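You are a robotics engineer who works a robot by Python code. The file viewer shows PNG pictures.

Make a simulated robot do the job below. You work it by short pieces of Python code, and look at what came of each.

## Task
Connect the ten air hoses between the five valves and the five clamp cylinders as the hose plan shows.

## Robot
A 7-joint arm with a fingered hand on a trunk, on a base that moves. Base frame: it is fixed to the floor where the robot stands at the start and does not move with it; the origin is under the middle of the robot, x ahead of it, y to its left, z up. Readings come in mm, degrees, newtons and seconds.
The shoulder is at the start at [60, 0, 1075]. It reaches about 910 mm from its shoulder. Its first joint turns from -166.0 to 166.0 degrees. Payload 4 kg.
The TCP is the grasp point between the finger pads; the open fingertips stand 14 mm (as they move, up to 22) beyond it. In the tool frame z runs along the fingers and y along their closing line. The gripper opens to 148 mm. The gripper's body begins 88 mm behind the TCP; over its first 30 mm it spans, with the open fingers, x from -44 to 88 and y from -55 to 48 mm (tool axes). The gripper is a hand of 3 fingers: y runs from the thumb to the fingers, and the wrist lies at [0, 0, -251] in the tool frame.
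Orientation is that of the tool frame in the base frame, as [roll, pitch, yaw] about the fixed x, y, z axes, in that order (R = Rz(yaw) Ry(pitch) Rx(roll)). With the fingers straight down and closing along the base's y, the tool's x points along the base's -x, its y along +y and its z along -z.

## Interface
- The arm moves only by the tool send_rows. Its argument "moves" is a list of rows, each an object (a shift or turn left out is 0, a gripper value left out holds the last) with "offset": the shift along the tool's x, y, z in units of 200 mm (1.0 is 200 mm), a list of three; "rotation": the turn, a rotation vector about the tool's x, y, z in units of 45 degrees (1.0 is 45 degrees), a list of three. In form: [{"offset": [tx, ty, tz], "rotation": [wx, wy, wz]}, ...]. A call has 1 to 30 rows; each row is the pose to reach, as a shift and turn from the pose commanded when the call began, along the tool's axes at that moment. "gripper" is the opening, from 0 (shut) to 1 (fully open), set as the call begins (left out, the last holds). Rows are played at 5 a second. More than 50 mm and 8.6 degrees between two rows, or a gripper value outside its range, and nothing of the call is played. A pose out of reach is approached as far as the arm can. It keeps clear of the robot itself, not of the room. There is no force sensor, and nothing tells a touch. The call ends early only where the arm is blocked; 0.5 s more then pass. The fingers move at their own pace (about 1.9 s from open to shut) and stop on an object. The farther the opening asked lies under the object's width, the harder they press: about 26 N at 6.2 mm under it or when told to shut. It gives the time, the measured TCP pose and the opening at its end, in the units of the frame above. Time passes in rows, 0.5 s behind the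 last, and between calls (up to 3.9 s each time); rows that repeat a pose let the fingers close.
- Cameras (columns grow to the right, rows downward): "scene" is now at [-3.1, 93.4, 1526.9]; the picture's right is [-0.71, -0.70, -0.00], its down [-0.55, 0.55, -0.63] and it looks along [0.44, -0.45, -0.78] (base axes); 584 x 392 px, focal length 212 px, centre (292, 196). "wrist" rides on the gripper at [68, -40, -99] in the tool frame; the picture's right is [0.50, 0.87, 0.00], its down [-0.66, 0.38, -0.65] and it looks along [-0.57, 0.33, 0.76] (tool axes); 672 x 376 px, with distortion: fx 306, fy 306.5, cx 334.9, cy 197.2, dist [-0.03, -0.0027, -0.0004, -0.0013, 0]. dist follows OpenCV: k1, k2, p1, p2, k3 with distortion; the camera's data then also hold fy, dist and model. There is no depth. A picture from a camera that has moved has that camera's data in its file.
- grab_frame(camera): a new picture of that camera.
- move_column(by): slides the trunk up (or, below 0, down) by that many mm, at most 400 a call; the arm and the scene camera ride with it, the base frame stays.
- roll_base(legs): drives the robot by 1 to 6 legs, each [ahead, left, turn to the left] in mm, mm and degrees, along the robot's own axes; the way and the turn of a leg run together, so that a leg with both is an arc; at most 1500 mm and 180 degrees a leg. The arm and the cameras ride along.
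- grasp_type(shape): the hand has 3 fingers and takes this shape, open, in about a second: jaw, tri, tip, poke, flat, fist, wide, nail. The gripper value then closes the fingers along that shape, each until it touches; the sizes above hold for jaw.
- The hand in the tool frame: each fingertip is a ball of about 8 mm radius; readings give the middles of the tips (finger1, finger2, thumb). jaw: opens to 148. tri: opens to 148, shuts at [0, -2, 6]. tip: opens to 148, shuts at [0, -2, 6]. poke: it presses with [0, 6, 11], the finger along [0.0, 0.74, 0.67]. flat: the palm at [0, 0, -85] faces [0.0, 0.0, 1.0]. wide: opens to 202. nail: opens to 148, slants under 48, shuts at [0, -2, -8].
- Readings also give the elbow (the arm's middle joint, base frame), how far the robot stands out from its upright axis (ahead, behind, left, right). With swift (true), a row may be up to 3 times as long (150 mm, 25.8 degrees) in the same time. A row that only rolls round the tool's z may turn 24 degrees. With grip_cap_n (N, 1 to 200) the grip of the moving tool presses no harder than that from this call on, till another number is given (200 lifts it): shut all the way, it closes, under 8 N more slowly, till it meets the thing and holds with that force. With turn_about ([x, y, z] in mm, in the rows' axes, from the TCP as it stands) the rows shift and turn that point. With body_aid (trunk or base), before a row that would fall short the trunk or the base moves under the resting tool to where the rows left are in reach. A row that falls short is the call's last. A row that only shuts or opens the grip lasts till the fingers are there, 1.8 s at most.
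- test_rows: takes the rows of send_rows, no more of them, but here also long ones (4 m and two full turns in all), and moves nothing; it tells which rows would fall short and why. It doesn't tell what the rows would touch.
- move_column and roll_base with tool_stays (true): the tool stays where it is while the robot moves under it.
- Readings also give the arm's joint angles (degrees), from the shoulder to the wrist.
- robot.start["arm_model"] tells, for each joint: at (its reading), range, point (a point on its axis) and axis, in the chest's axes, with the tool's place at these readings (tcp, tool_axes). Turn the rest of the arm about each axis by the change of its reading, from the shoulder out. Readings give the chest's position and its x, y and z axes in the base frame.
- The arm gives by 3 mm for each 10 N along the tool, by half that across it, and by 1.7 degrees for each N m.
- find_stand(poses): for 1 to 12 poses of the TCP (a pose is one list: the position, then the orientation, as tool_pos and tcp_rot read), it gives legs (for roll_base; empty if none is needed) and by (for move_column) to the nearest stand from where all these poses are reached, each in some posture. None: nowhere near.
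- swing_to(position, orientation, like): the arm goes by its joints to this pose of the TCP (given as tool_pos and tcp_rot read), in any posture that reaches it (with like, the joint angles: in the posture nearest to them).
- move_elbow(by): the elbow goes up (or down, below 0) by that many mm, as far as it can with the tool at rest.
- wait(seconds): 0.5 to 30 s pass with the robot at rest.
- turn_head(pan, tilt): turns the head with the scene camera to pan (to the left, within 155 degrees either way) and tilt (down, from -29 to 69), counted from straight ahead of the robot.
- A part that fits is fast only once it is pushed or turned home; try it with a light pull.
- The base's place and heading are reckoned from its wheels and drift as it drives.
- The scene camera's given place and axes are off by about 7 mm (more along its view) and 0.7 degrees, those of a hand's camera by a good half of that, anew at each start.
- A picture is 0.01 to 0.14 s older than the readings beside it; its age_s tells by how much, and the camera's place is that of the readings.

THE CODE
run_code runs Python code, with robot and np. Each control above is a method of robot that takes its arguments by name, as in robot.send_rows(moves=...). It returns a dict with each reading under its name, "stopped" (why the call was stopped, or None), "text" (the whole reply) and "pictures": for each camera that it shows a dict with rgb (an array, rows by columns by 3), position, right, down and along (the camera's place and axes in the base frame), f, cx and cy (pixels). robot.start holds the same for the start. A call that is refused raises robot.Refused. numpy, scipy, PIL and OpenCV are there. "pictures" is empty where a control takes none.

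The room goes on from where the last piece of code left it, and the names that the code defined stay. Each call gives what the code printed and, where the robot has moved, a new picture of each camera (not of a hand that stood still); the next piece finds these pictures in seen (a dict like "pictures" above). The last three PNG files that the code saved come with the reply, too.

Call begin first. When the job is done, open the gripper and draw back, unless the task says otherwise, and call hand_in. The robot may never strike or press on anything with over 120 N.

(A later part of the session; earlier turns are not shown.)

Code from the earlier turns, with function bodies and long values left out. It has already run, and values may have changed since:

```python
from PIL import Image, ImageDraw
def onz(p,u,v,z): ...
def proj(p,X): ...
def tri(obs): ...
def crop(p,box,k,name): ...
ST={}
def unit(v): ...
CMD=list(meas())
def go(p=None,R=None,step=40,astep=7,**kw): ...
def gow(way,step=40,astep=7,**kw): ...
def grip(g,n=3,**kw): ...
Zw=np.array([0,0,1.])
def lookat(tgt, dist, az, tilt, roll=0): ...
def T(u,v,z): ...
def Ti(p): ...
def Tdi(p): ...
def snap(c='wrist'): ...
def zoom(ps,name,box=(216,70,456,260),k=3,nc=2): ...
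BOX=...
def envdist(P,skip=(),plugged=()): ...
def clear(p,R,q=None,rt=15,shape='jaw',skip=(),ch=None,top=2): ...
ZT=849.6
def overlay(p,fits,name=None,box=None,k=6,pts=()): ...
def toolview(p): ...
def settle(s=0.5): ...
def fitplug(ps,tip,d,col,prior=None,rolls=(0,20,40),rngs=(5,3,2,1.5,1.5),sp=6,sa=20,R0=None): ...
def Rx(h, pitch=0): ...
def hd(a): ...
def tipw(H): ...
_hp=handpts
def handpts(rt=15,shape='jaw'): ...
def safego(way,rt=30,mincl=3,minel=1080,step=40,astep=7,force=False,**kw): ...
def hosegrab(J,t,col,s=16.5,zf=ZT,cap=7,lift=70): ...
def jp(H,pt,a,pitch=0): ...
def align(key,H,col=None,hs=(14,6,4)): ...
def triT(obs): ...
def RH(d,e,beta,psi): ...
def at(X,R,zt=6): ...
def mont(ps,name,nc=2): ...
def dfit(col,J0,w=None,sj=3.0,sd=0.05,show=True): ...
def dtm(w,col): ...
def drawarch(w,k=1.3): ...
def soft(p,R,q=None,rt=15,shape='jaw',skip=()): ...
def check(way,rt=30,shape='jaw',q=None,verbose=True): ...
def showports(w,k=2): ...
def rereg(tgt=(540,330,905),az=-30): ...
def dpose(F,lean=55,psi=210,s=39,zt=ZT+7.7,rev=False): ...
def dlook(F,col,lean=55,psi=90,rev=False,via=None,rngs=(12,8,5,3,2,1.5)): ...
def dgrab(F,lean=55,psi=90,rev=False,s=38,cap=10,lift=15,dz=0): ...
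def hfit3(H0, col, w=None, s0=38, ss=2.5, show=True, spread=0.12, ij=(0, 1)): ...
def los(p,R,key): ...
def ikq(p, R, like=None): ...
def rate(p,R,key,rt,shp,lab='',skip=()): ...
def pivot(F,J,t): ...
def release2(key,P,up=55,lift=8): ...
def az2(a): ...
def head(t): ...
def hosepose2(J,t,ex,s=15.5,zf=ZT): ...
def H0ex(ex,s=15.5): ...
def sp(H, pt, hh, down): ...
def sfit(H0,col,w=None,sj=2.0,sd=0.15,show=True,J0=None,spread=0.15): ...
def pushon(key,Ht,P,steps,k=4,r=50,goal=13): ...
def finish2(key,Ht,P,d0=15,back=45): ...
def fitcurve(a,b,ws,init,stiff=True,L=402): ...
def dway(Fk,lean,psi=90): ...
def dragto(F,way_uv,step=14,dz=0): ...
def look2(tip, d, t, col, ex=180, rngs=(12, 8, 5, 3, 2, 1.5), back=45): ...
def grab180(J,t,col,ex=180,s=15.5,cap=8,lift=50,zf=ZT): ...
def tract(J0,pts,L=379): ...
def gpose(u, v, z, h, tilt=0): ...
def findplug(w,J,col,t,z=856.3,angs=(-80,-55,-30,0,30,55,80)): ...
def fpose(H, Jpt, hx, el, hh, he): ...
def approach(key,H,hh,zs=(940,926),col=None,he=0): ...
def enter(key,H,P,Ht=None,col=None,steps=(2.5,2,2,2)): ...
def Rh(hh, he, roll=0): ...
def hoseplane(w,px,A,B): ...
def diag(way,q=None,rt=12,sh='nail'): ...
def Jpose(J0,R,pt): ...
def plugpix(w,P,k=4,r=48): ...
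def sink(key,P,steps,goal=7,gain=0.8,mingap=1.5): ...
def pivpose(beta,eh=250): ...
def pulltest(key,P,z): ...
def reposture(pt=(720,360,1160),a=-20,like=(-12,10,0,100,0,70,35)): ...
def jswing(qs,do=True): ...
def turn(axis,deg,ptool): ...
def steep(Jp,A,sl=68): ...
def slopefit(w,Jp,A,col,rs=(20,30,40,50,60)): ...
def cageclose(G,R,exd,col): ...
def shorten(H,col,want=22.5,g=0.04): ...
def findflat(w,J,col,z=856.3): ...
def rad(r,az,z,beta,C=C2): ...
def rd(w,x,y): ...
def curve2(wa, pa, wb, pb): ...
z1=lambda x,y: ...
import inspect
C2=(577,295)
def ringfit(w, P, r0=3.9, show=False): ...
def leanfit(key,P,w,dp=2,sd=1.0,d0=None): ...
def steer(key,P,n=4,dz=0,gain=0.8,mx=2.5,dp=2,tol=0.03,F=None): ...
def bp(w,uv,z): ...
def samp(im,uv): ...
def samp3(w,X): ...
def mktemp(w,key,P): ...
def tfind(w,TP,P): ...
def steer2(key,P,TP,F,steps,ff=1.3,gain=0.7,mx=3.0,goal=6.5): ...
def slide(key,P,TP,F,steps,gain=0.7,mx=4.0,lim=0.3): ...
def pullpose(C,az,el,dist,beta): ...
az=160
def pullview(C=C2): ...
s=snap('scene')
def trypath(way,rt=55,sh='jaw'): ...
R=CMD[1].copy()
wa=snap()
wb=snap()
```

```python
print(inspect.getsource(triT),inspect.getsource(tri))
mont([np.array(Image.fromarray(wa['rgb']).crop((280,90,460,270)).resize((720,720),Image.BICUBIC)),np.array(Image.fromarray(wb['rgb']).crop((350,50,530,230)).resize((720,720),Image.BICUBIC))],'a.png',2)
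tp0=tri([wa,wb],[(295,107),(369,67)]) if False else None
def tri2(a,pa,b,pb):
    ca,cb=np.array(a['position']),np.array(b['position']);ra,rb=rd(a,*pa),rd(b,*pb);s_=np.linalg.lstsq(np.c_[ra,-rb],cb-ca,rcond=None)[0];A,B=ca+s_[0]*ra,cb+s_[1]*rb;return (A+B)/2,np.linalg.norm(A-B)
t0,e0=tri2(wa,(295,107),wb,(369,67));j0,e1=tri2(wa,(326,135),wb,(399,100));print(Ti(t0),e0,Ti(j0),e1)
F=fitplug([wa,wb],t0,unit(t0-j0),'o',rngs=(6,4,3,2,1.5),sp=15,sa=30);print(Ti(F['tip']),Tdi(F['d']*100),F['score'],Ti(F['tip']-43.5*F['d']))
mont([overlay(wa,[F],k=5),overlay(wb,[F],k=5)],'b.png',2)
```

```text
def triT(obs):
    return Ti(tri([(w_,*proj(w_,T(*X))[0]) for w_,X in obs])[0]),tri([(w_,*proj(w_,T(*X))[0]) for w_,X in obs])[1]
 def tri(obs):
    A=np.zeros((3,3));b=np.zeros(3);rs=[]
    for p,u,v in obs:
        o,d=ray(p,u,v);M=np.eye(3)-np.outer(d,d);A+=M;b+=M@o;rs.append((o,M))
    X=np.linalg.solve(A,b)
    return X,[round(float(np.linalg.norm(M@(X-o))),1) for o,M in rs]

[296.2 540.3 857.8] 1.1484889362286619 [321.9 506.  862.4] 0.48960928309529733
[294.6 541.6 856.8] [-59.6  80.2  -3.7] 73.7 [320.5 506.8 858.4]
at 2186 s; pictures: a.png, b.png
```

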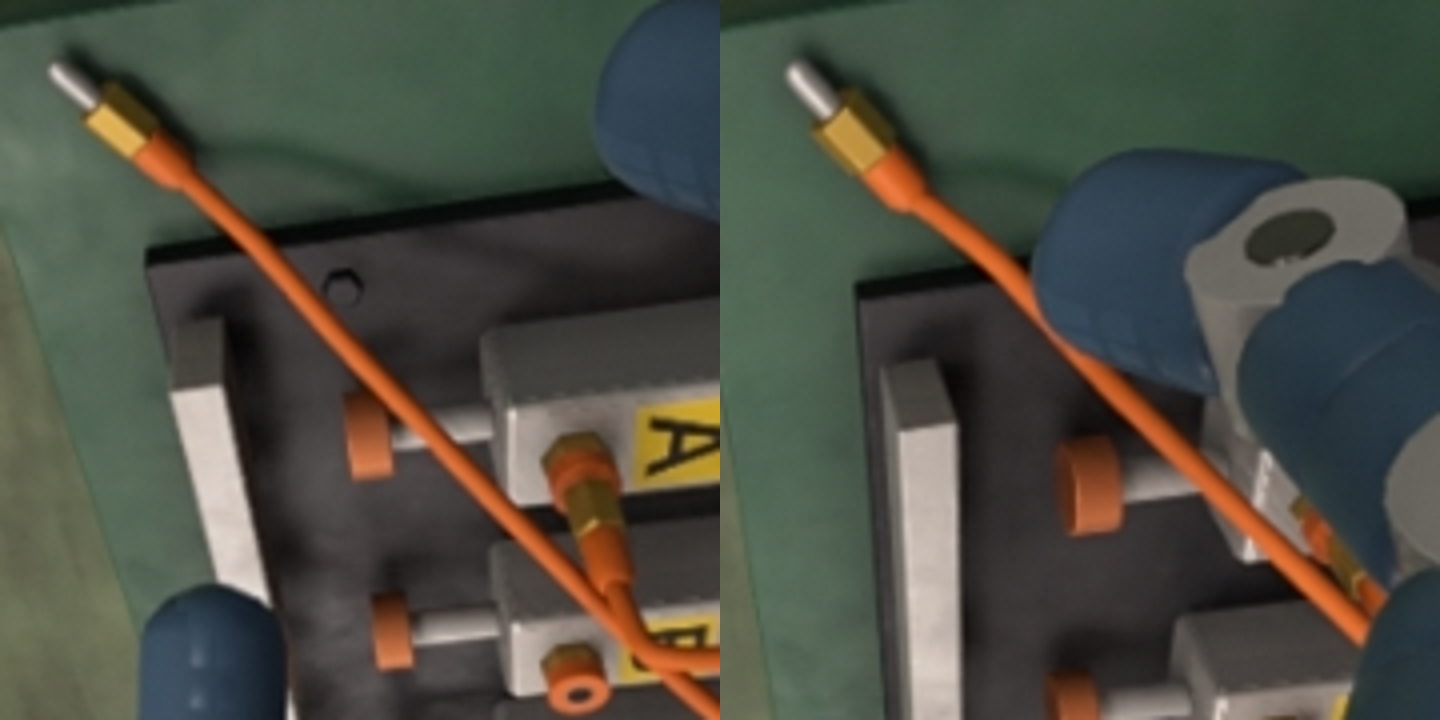

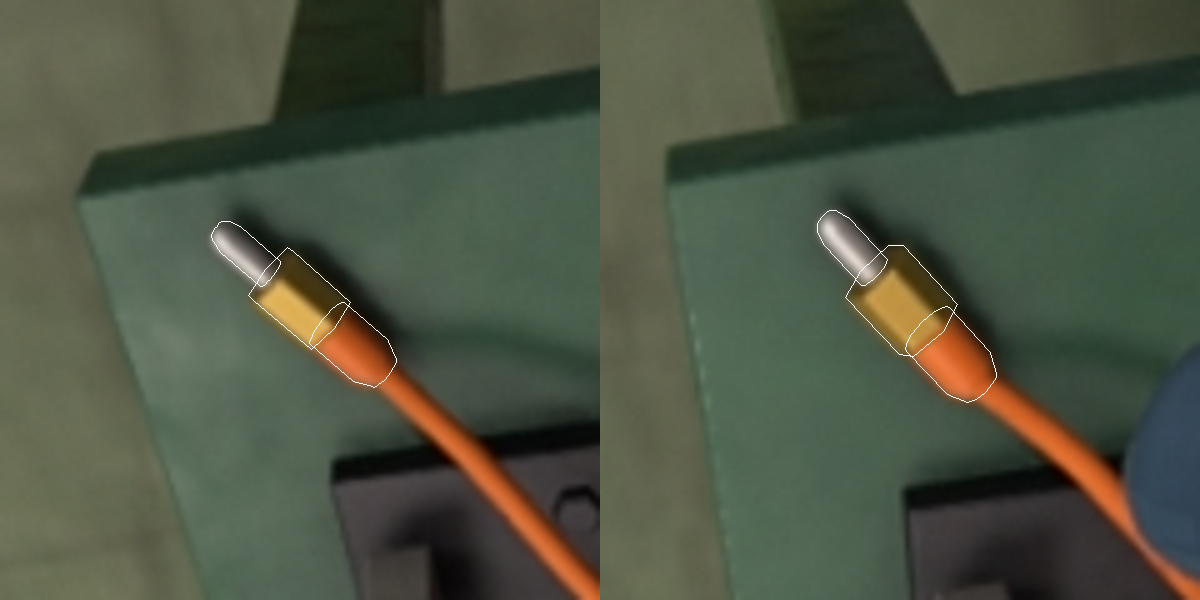

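```python
pa=[(280+x/4-.375,90+y/4-.375) for x,y in ((200,193),(225,219),(252,246),(290,289),(330,334),(420,426),(500,512),(590,600))]
pb=[(350+(x-720)/4-.375,50+y/4-.375) for x,y in ((915,198),(950,224),(988,256),(1025,298),(1120,400),(1200,480),(1290,568),(1360,630))]
Q=curve2(wa,pa,wb,pb);Jp=F['tip']-43.5*F['d'];print(Ti(Q).round(1))
for q_ in Q: t_=unit(Jp-q_);print(round(np.linalg.norm(Jp-q_),1),round(head(t_)),round(np.degrees(np.arcsin(t_[2]))))
tf=unit(Jp-Q[2]);G=Jp-18*tf
for beta in (15,22):
  for psi in (90,):
    R=RH(tf,-Zw,beta,psi);print(beta,Tdi(R[:,2]*100),Tdi(R[:,1]*100));ex=unit(tf*[1,1,0])
    diag([at(G+[0,0,130]+40*ex,R),at(G+[0,0,45]+28*ex,R),at(G+[0,0,16]+10*ex,R),at(G,R)],rt=22,sh='jaw')
```

```text
[[325.7 504.5 867.4]
 [331.7 500.9 876.1]
 [337.8 495.  881.4]
 [346.1 485.5 889.2]
 [354.8 476.1 898. ]
 [374.6 455.  913.5]
 [391.5 439.5 932. ]
 [411.8 416.3 944. ]]
10.6 157 -58
21.8 152 -54
31.1 146 -48
45.3 140 -43
60.7 138 -41
93.0 136 -36
122.4 137 -37
154.4 135 -34
15 [-37.8  25.6 -89. ] [ 73.6 -49.9 -45.7]
[ 300.  521. 1007.] wr [ 395.  457. 1230.] [-12, 31, -59, 124, -2, 35, -96] err 0 (104.9, 'rail', 12) [(130, 'Ao3o', 19), (220, 'Co5o', 36)]
[310. 514. 922.] wr [ 404.  450. 1145.] [-5, 42, -47, 125, 6, 24, -95] err 0 (28.8, 'rail', 14) [(67, 'Ao3o', 36), (186, 'Co5o', 39)]
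[325. 504. 893.] wr [ 419.  440. 1116.] [-5, 46, -44, 125, 8, 21, -93] err 0 (0.9, 'rail', 15) [(34, 'Ao3o', 36), (165, 'Co5o', 39)]
[333. 498. 877.] wr [ 428.  434. 1100.] [-5, 48, -42, 124, 9, 20, -92] err 0 (-4.0, 'rail', 15) [(17, 'Ao3o', 36), (154, 'Co5o', 39)]
22 [-28.5  19.4 -93.9] [ 77.7 -52.7 -34.5]
[ 299.  521. 1007.] wr [ 371.  473. 1243.] [-5, 27, -55, 122, 3, 37, -104] err 0 (105.8, 'rail', 12) [(136, 'Ao3o', 19), (233, 'Co5o', 36)]
[309. 515. 922.] wr [ 381.  466. 1158.] [3, 38, -44, 125, 12, 24, -106] err 0 (30.8, 'rail', 13) [(82, 'Ao3o', 36), (205, 'Co5o', 36)]
[324. 504. 893.] wr [ 396.  456. 1129.] [3, 42, -40, 125, 14, 21, -104] err 0 (3.1, 'rail', 15) [(50, 'Ao3o', 36), (187, 'Co5o', 39)]
[332. 499. 877.] wr [ 404.  450. 1113.] [2, 44, -38, 125, 16, 20, -103] err 0 (-5.3, 'rail', 17) [(33, 'Ao3o', 36), (175, 'Co5o', 39)]
at 2186 s; pictures: none, as the robot has not moved
```

```python
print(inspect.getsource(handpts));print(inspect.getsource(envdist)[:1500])
for beta in (10,18,25):
  for psi in (60,75,90,105,120):
    R=RH(tf,-Zw,beta,psi);print(beta,psi,[clear(*at(G,R),None,rt,'jaw',top=1)[0] for rt in (22,17,10)])
```

```text
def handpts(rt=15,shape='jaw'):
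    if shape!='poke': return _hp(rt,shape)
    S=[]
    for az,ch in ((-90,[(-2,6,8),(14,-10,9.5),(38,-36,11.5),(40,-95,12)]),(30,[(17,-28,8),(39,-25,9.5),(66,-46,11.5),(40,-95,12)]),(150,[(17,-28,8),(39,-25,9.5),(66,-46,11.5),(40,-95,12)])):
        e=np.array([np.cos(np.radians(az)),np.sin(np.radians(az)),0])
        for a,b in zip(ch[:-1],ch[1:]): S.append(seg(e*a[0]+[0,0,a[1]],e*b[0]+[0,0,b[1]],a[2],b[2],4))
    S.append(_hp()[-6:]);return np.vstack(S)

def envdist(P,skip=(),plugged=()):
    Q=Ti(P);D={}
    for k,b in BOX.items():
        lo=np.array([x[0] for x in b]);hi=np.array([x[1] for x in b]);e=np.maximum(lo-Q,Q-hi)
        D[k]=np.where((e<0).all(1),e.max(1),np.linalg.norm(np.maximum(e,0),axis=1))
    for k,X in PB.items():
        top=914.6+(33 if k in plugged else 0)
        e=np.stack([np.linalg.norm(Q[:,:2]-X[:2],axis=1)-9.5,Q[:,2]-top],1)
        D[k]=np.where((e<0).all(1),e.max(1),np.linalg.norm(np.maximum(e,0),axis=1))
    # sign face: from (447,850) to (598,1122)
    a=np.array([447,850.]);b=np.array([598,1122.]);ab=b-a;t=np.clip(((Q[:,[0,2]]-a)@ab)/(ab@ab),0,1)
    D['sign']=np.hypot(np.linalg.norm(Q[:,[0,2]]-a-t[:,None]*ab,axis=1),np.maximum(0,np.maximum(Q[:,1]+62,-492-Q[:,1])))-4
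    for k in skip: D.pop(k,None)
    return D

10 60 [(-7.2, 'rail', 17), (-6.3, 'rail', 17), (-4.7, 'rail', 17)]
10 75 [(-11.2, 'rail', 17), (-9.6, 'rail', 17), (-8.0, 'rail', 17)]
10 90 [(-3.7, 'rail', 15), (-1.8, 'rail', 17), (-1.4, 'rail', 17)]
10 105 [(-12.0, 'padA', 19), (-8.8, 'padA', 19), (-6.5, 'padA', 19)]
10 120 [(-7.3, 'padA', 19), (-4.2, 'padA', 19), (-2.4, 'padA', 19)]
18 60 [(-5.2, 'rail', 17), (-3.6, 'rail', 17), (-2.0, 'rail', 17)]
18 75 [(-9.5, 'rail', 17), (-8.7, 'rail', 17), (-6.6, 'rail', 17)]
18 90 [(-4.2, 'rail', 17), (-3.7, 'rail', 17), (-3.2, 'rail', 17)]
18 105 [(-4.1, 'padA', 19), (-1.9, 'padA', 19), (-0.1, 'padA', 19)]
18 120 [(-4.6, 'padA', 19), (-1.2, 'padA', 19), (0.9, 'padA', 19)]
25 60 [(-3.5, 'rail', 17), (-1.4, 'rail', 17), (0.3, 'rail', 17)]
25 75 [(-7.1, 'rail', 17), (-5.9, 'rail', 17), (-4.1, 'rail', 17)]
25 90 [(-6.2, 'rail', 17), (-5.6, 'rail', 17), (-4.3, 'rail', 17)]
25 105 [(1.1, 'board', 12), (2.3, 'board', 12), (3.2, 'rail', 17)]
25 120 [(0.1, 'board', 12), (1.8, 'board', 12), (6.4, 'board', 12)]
at 2186 s; pictures: none, as the robot has not moved
```

```python
print(BOX['rail'],BOX['padA'],BOX['board']);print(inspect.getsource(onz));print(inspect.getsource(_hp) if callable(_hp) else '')
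A=lambda x,y:(280+x/4-.375,90+y/4-.375);B=lambda x,y:(350+(x-720)/4-.375,50+y/4-.375)
for pa_,pb_ in (((172,390),(900,430)),((222,387),(957,424)),((148,262),(858,298)),((372,435),(1090,485))):
    X,e=tri2(wa,A(*pa_),wb,B(*pb_));print(Ti(X).round(1),round(e,1))
```

```text
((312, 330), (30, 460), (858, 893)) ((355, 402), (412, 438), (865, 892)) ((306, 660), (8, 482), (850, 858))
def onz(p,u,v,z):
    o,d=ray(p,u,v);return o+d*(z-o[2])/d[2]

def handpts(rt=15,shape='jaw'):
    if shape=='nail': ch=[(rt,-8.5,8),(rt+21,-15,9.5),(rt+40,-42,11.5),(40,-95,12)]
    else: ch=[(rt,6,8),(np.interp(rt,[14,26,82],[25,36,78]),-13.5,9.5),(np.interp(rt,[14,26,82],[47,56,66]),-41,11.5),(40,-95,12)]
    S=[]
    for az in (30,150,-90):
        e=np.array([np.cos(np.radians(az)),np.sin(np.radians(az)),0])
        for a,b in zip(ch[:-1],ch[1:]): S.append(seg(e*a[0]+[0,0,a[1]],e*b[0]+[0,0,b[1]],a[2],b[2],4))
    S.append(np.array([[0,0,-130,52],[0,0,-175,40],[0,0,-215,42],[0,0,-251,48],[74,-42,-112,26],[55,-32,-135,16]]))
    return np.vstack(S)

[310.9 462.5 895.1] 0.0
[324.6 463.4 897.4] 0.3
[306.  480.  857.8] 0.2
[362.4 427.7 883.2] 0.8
at 2186 s; pictures: none, as the robot has not moved
```

```python
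for s_ in (38,46,55):
  L=np.linalg.norm(Q-Jp,axis=1);G=np.array([np.interp(s_,L,Q[:,i]) for i in range(3)])-[0,0,1.0];tf=unit(Q[2]-Q[4])
  for beta in (22,30):
    for psi in (75,90,105):
      R=RH(tf,-Zw,beta,psi);print(s_,beta,psi,Ti(G).round(),round(np.degrees(np.arcsin(R[2,2]))),clear(*at(G,R),None,22,'jaw',top=2),soft(*at(G,R),None,22,'jaw')[0])
```

```text
38 22 75 [342. 490. 884.] -55 [(-7.3, 'rail', 14), (-0.8, 'Ao', 36)] (-2, 'Ao3o', 36)
38 22 90 [342. 490. 884.] -55 [(-2.8, 'rail', 14), (-0.8, 'Ao', 36)] (-2, 'Ao3o', 36)
38 22 105 [342. 490. 884.] -55 [(-4.1, 'padA', 18), (-0.8, 'Ao', 36)] (-2, 'Ao3o', 36)
38 30 75 [342. 490. 884.] -63 [(-6.6, 'rail', 14), (13.0, 'board', 0)] (15, 'Ao3o', 36)
38 30 90 [342. 490. 884.] -63 [(-3.2, 'rail', 14), (11.1, 'padA', 17)] (15, 'Ao3o', 36)
38 30 105 [342. 490. 884.] -63 [(1.4, 'padA', 17), (3.5, 'rail', 13)] (15, 'Ao3o', 36)
46 22 75 [346. 485. 889.] -55 [(-3.8, 'rail', 14), (0.1, 'Ao', 11)] (-4, 'Ao3o', 36)
46 22 90 [346. 485. 889.] -55 [(1.1, 'rail', 13), (1.8, 'Ao', 36)] (-4, 'Ao3o', 36)
46 22 105 [346. 485. 889.] -55 [(-5.1, 'padA', 17), (1.8, 'Ao', 36)] (-4, 'Ao3o', 36)
46 30 75 [346. 485. 889.] -63 [(-3.9, 'rail', 13), (11.7, 'Ao', 10)] (13, 'Ao3o', 36)
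46 30 90 [346. 485. 889.] -63 [(1.2, 'rail', 13), (8.7, 'padA', 17)] (13, 'Ao3o', 36)
46 30 105 [346. 485. 889.] -63 [(0.1, 'padA', 17), (6.9, 'rail', 12)] (13, 'Ao3o', 36)
55 22 75 [352. 480. 894.] -55 [(0.2, 'Ao', 10), (1.1, 'rail', 12)] (-3, 'Ao3o', 36)
55 22 90 [352. 480. 894.] -55 [(3.0, 'padA', 15), (5.5, 'rail', 12)] (-3, 'Ao3o', 36)
55 22 105 [352. 480. 894.] -55 [(-3.3, 'padA', 15), (6.0, 'Ao', 36)] (-3, 'Ao3o', 36)
55 30 75 [352. 480. 894.] -63 [(1.4, 'rail', 12), (6.6, 'Ao', 10)] (13, 'Ao3o', 36)
55 30 90 [352. 480. 894.] -63 [(6.0, 'rail', 12), (6.1, 'padA', 15)] (13, 'Ao3o', 36)
55 30 105 [352. 480. 894.] -63 [(0.4, 'padA', 15), (11.3, 'rail', 12)] (13, 'Ao3o', 36)
at 2186 s; pictures: none, as the robot has not moved
```

```python
G=np.array([np.interp(60,L,Q[:,i]) for i in range(3)])-[0,0,1.0];tf=unit(Q[3]-Q[5]);R=RH(tf,-Zw,30,90);ex=unit(tf*[1,1,0]);print(Tdi(tf*100),clear(*at(G,R),None,21,'jaw',top=3))
grip(0.16,n=3)
safego([at(G+[0,0,130]+40*ex,R),at(G+[0,0,45]+22*ex,R)],22,step=15,astep=5,minel=1000);settle(0.5);w1=snap()
def drawpts(w,X,box=(220,40,460,376),k=2.5):
    im=Image.fromarray(w['rgb']).crop(box).resize((int((box[2]-box[0])*k),int((box[3]-box[1])*k)),Image.BICUBIC);dr=ImageDraw.Draw(im)
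    for x,y in (proj(w,np.array(X))+.5-box[:2])*k: dr.ellipse([x-2,y-2,x+2,y+2],fill=(0,255,255))
    return np.array(im)
safego([at(G+[0,0,20]+10*ex,R)],22,step=6,minel=1000);settle(0.5);w2=snap()
mont([drawpts(w1,[Jp,*Q]),drawpts(w2,[Jp,*Q])],'a.png',2)
```

```text
[-59.   63.1 -50.4] [(4.5, 'padA', 14), (9.4, 'rail', 12), (14.4, 'Ao', 10)]
err 0 marg 28(q4) q [-12, 43, -51, 119, 5, 39, -79] clear (37.0, 'rail', 12) at 10/11 soft - elb 1386
err 0 marg 29(q4) q [-13, 48, -49, 118, 9, 38, -80] clear (13.2, 'rail', 12) at 1/2 soft (29, 'Ao3o', 36) elb 1367
at 2194 s; pictures: scene, wrist, a.png
```

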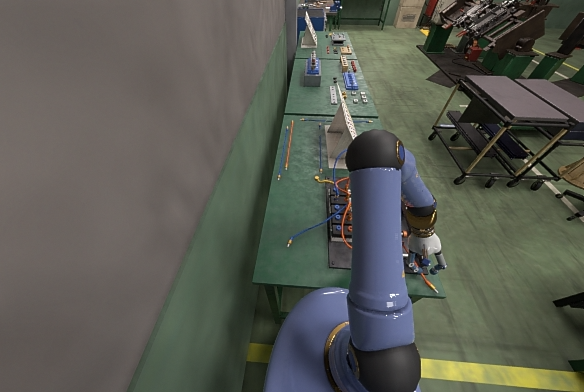

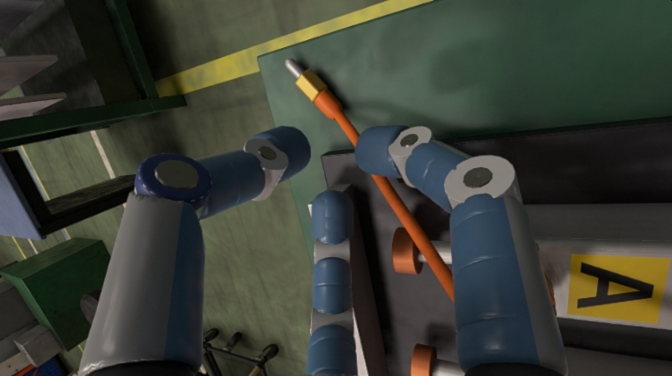

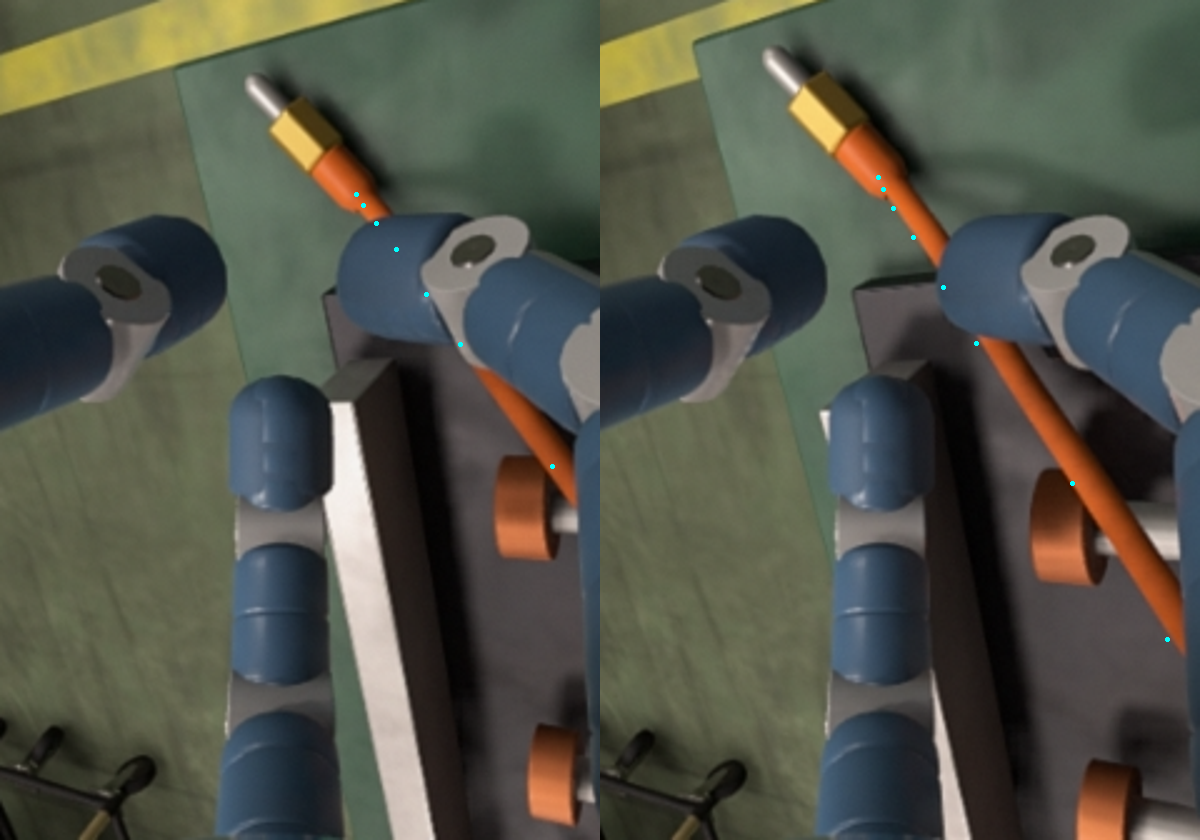

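```python
G=G-[0,0,1.5]
safego([at(G,R)],22,step=5,minel=1000,mincl=2);settle(0.5);w5=snap();print(grip(0,n=6,grip_cap_n=12));w6=snap()
go(CMD[0]+[0,0,30]-3*ex,step=5);w7=snap();go(CMD[0]+[0,0,60]-20*ex,step=7);settle(1.5);w8=snap();print(ST['finger_gap'],ST['fingertips'])
zoom([w5,w6,w7,w8],'a.png',(240,20,440,280),2.2,4)
```

```text
err 0 marg 30(q4) q [-12, 50, -46, 117, 11, 36, -78] clear (3.0, 'padA', 14) at 0/1 soft (6, 'Ao3o', 36) elb 1353
(0.3, [[6.4, 3.3, 8.5], [-11.2, 5.5, 7.8], [0.1, -6.0, 7.5]])
0.3 [[6.4, 3.3, 8.5], [-11.2, 5.5, 7.8], [0.1, -6.0, 7.5]]
at 2204 s; pictures: scene, wrist, a.png
```

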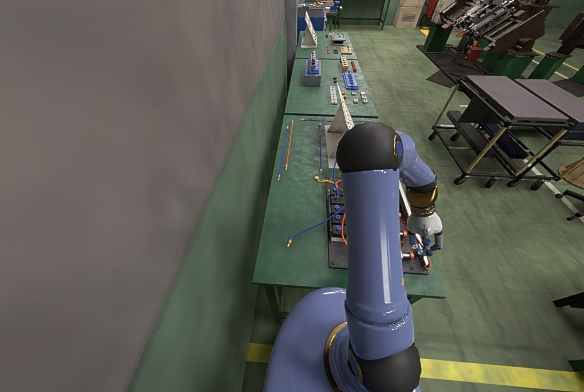

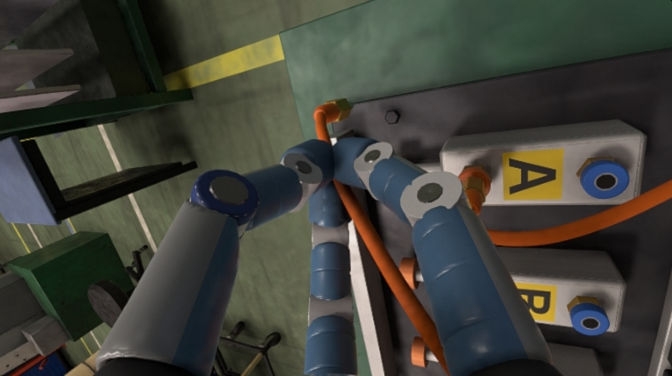

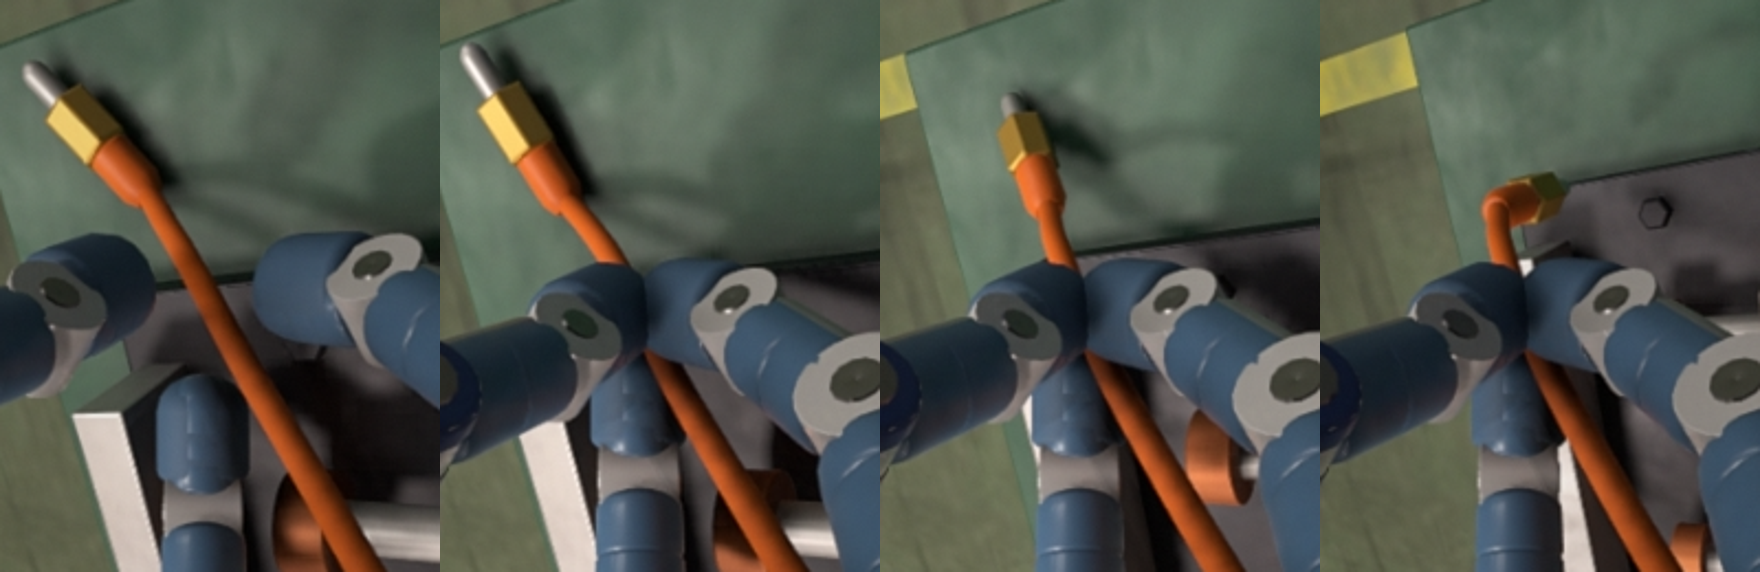

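```python
way=[rad(245,140,1060,-30),rad(200,125,1095,-25),rad(175,90,1095,-15),rad(205,58,1060,-20),rad(265,42,1000,-25)]
diag(way,rt=12,sh='jaw');ims=[]
for p in way:
    safego([p],12,step=14,astep=5,minel=1000);w=snap();ims.append(w)
settle(2);ims.append(snap());mont(ims,'a.png',3);print(ST['finger_gap'])
```

```text
[ 392.  451. 1065.] wr [ 488.  370. 1283.] [-31, 30, -62, 114, -4, 57, -77] err 0 (104.8, 'Ao', 12) [(95, 'Ao3o', 0), (151, 'Co5o', 19)]
[ 464.  457. 1100.] wr [ 525.  370. 1328.] [-42, 24, -68, 112, 1, 71, -62] err 0 (140.8, 'Ao', 12) [(117, 'Ao3o', 12), (171, 'Co5o', 19)]
[ 577.  468. 1101.] wr [ 577.  403. 1343.] [-66, 17, -82, 119, 13, 73, -23] err 0 (189.5, 'Ab', 12) [(154, 'Ao3o', 12), (225, 'Co5o', 19)]
[ 685.  467. 1066.] wr [ 639.  394. 1302.] [-69, 27, -78, 122, 34, 77, 4] err 0 (158.3, 'wall', 47) [(174, 'Ao3o', 12), (208, 'Dbtail', 0)]
[ 772.  471. 1005.] wr [ 693.  400. 1233.] [-69, 36, -68, 126, 54, 74, 15] err 0 (115.9, 'wall', 47) [(152, 'Dbtail', 0), (176, 'Ao3o', 19)]
err 0 marg 33(q4) q [-31, 30, -62, 114, -4, 57, -77] clear (58.9, 'Ao', 0) at 0/4 soft - elb 1411
err 0 marg 33(q4) q [-42, 24, -68, 113, 1, 71, -62] clear (111.2, 'Ao', 12) at 0/4 soft - elb 1444
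err 0 marg 28(q4) q [-66, 18, -83, 119, 13, 73, -24] clear (144.4, 'Ao', 12) at 0/8 soft - elb 1460
err 0 marg 25(q4) q [-69, 29, -80, 122, 35, 78, 3] clear (151.1, 'wall', 47) at 6/7 soft - elb 1449
err 0 marg 22(q4) q [-69, 37, -70, 125, 54, 75, 14] clear (109.4, 'wall', 47) at 4/5 soft - elb 1419
0.3
at 2216 s; pictures: scene, wrist
```

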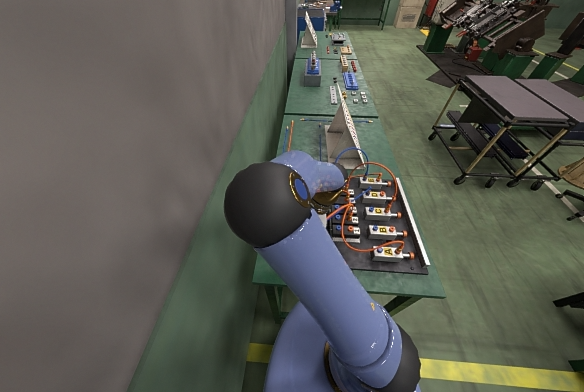

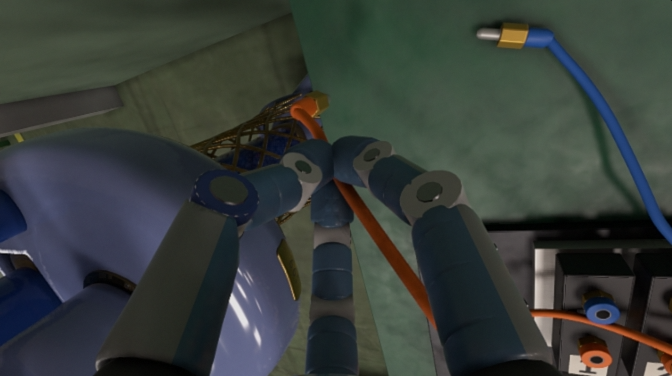

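```python
safego([rad(262,36,985,-25)],12,step=8,minel=1000);settle(2);w=snap()
r_=rd(toolview(w),299,110);c_=np.array(toolview(w)['position']);ts=np.arange(100,250,0.5);Xs=c_+ts[:,None]*r_;J0=Xs[np.argmin(np.abs(np.linalg.norm(Xs-[0,0,7],axis=1)-59)+(Xs[:,2]<7)*99)];print(J0)
H=dfit('o',J0,w,sj=4);Image.fromarray(H['img']).save('b.png');print(Ti(tipw(H)[0]),Ti(CMD[0]))
```

```text
err 0 marg 23(q4) q [-67, 41, -67, 123, 60, 75, 18] clear (95.8, 'wall', 47) at 1/2 soft - elb 1401
[ -7.3 -18.7  62.3]
dangle tip [ -9.1  -1.2 103.8] J [ -9.2 -20.4  62. ] off [ 0.1 -0. ] score 38.1 48 sd [0.6 0.2 1.5]
[814.5 483.2 894.8] [786.9 447.5 990.4]
at 2219 s; pictures: scene, wrist, b.png
```

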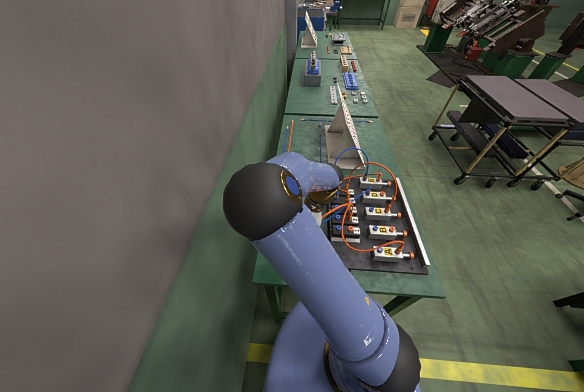

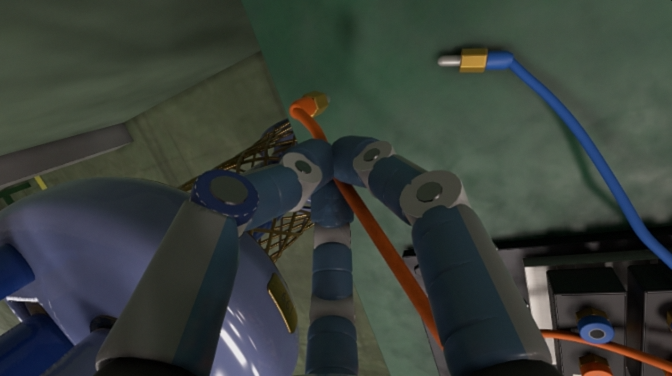

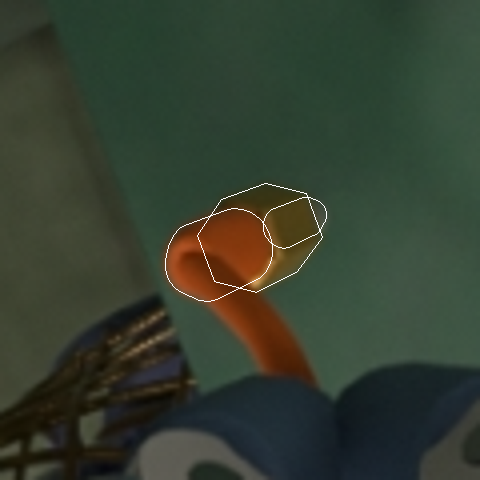

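```python
tz=Ti(tipw(H)[0])[2];p0=CMD[0]-[0,0,tz-ZT+1.0];R=CMD[1];inw=hd(218)
go(p0,R,step=5);w1=snap()
gow([(p0+43.5*np.sin(a)*inw-[0,0,43.5*(1-np.cos(a))],R) for a in np.radians([12,25,40,55,70,82])],step=4);settle(0.5);w2=snap()
Jg=p0+43*inw-[0,0,37]+R@H['J'];F=findflat(w2,np.array([Jg[0],Jg[1],T(0,0,856)[2]]),'o');print(Ti(CMD[0]))
zoom([w1,w2],'a.png',(200,0,440,260),3,2);Image.fromarray(F['img']).save('b.png')
```

```text
pivot [782.8 457.1 861.2] d [ 76.9  61.1 -18.9] score 79.5
[753.  421.  906.8]
at 2226 s; pictures: scene, wrist, a.png, b.png
```

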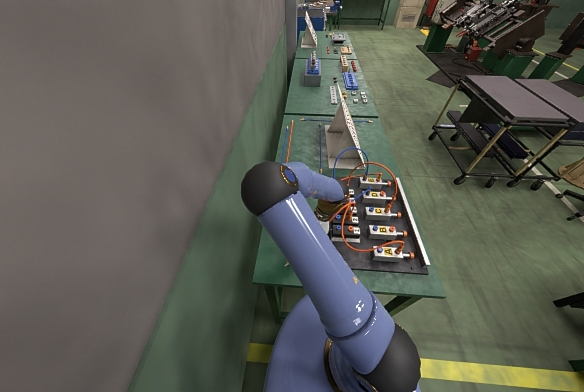

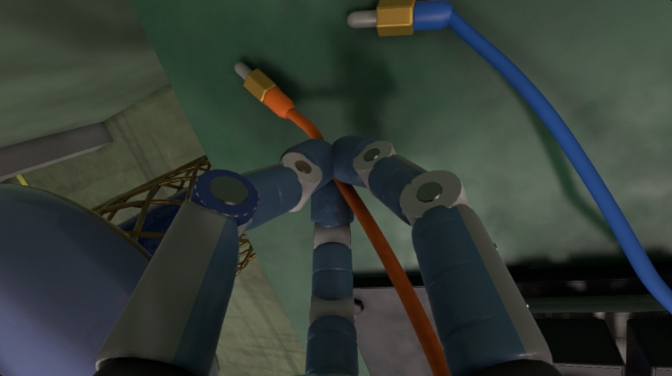

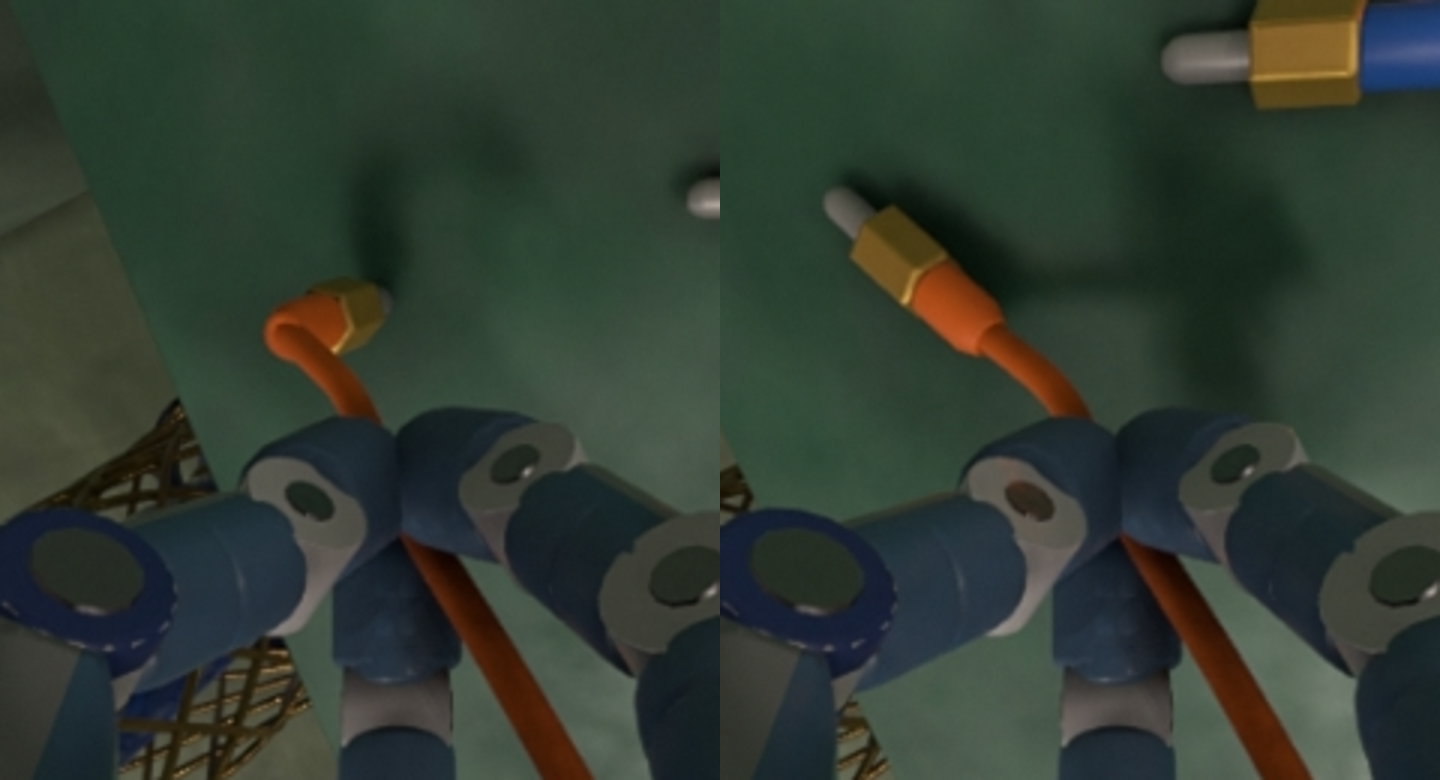

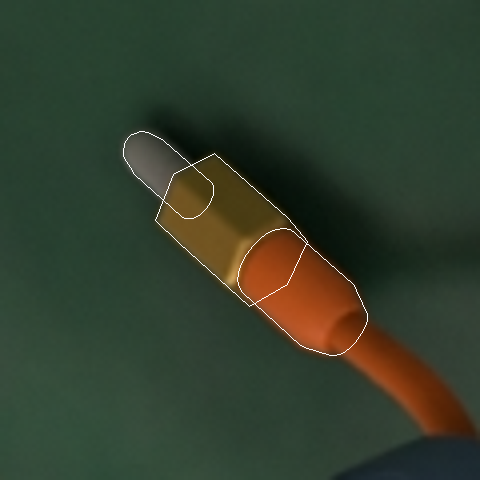

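```python
go(CMD[0]-[0,0,5],step=2);print(grip(0.17,n=4));settle(0.5);wa=snap()
pA=CMD[0].copy();R=CMD[1]
go(pA+22*hd(38)+[0,0,12],step=5);settle(0.5);wb=snap()
F=findflat(wb,F['Jp']-[0,0,5],'o');mont([wa,wb],'a.png',2)
```

```text
(26.2, [[18.7, 8.9, 6.5], [-17.5, 11.2, 6.3], [-0.3, -21.3, 7.1]])
pivot [794.  455.1 855.7] d [45.6 89.   2.1] score 78.9
at 2231 s; pictures: scene, wrist, a.png
```

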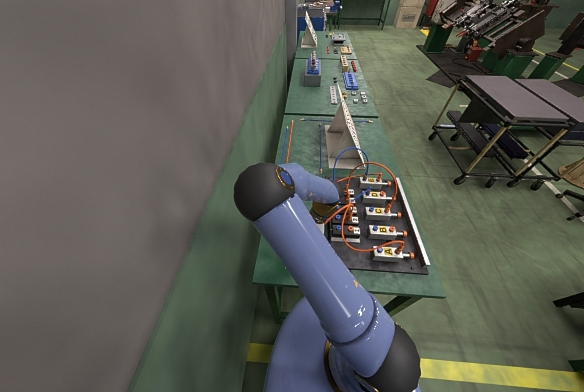

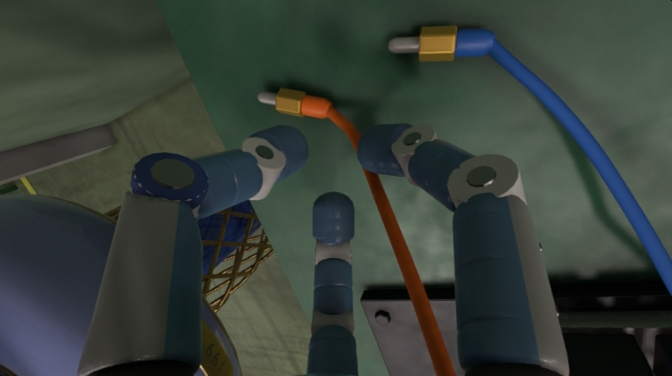

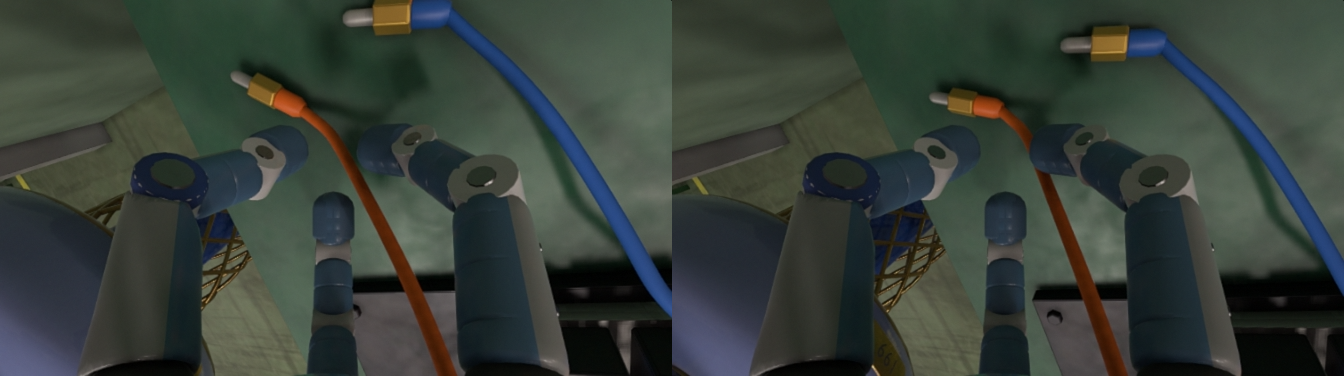

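```python
go(CMD[0]+18*hd(38)+[0,0,22],step=6);robot.wait(seconds=3);w0=snap();F0=findflat(w0,F['Jp'],'o');robot.wait(seconds=3)
wa=snap();F=findflat(wa,F0['Jp'],'o');pA=CMD[0].copy()
safego([(pA+[0,0,25],R),(pA+45*hd(128)+[0,0,25],R)],22,step=10,minel=1000);settle(0.5);wb=snap();Fb=findflat(wb,F['Jp'],'o')
def around2(w,X,r=60,k=6):
    c=proj(w,X[None])[0];b=(int(c[0]-r*0.6),int(c[1]-r*0.5));print(b);return np.array(Image.fromarray(w['rgb']).crop((*b,b[0]+2*r,b[1]+2*r)).resize((2*r*k,2*r*k),Image.BICUBIC))
mont([around2(wa,F['Jp']),around2(wb,F['Jp'])],'a.png',2)
```

```text
pivot [793.6 455.6 855.6] d [45.7 88.9 -1.5] score 68.5
pivot [793.5 455.7 855. ] d [45.8 88.9 -1.7] score 70.1
err 0 marg 16(q4) q [-65, 41, -66, 131, 63, 70, 9] clear (90.1, 'wall', 47) at 0/3 soft - elb 1386
pivot [793.5 456.2 855.5] d [46.7 88.4  1.2] score 74.9
(324, 89)
(372, 21)
at 2241 s; pictures: scene, wrist, a.png
```

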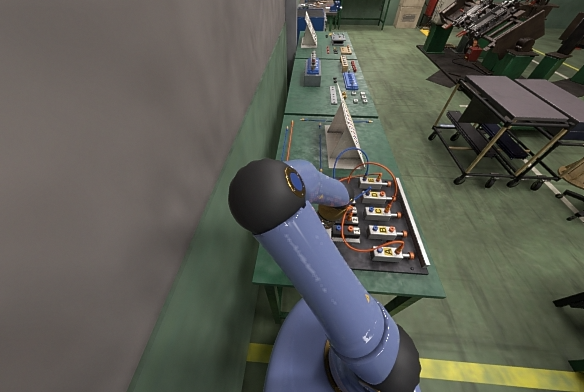

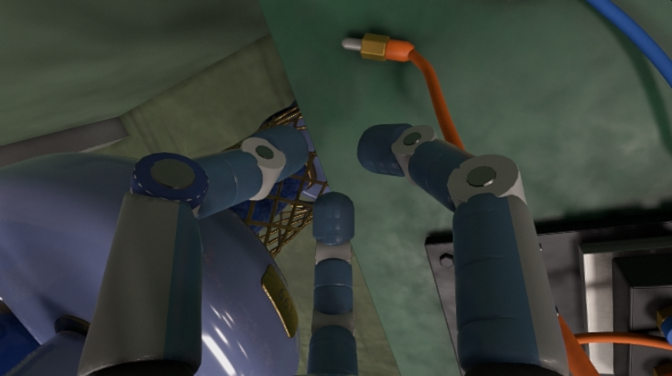

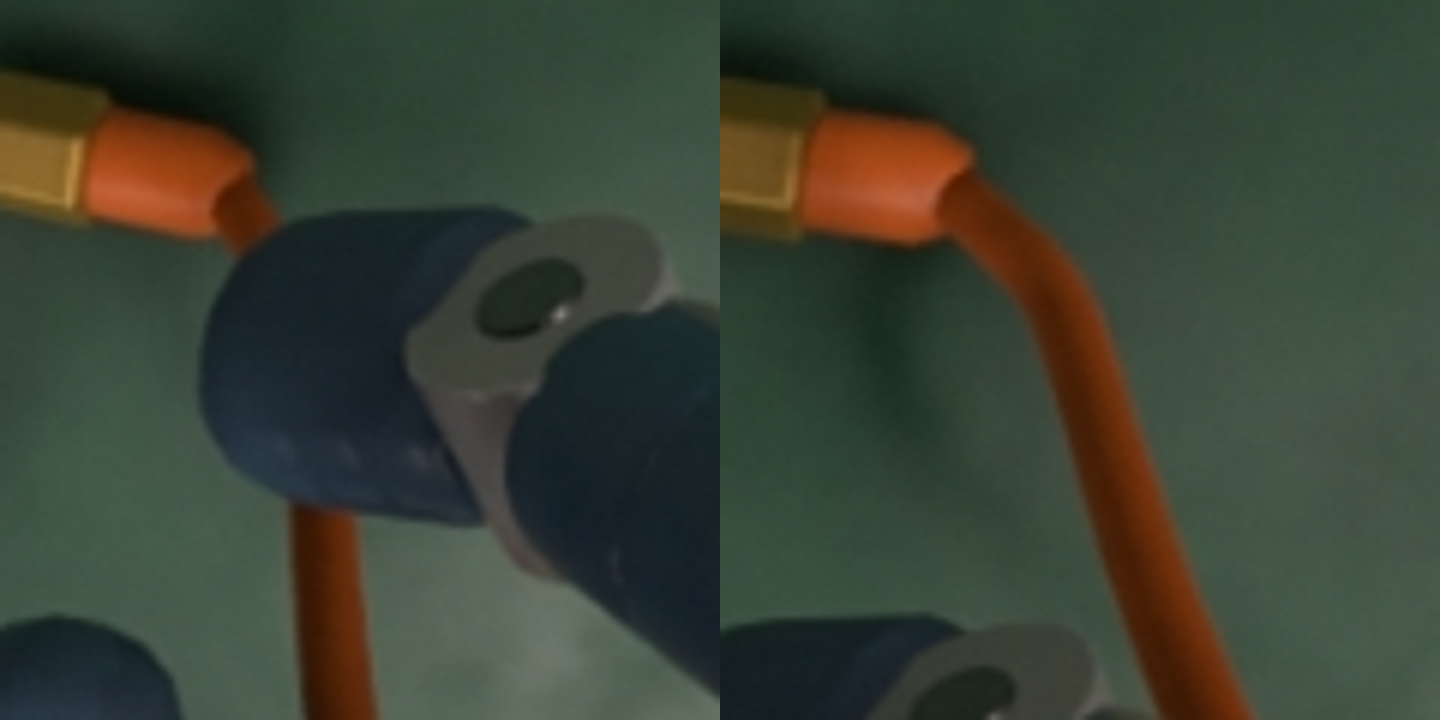

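```python
rt_=np.array(wb['right']);rt_=unit(rt_*[1,1,0])
safego([(CMD[0]+95*rt_+[0,0,22],R)],22,step=10,minel=1000);settle(0.5);wa=snap();Fa=findflat(wa,F['Jp'],'o');print(Ti(CMD[0]))
mont([around2(wa,F['Jp']),around2(wb,F['Jp'])],'a.png',2)
```

```text
err 0 marg 20(q4) q [-51, 47, -64, 113, 59, 80, 12] clear (88.4, 'valves', 12) at 3/4 soft - elb 1376
pivot [793.2 455.4 854.7] d [46.5 88.4  4.3] score 60.0
[722.7 392.4 982.8]
(256, 19)
(372, 21)
at 2244 s; pictures: scene, wrist, a.png
```

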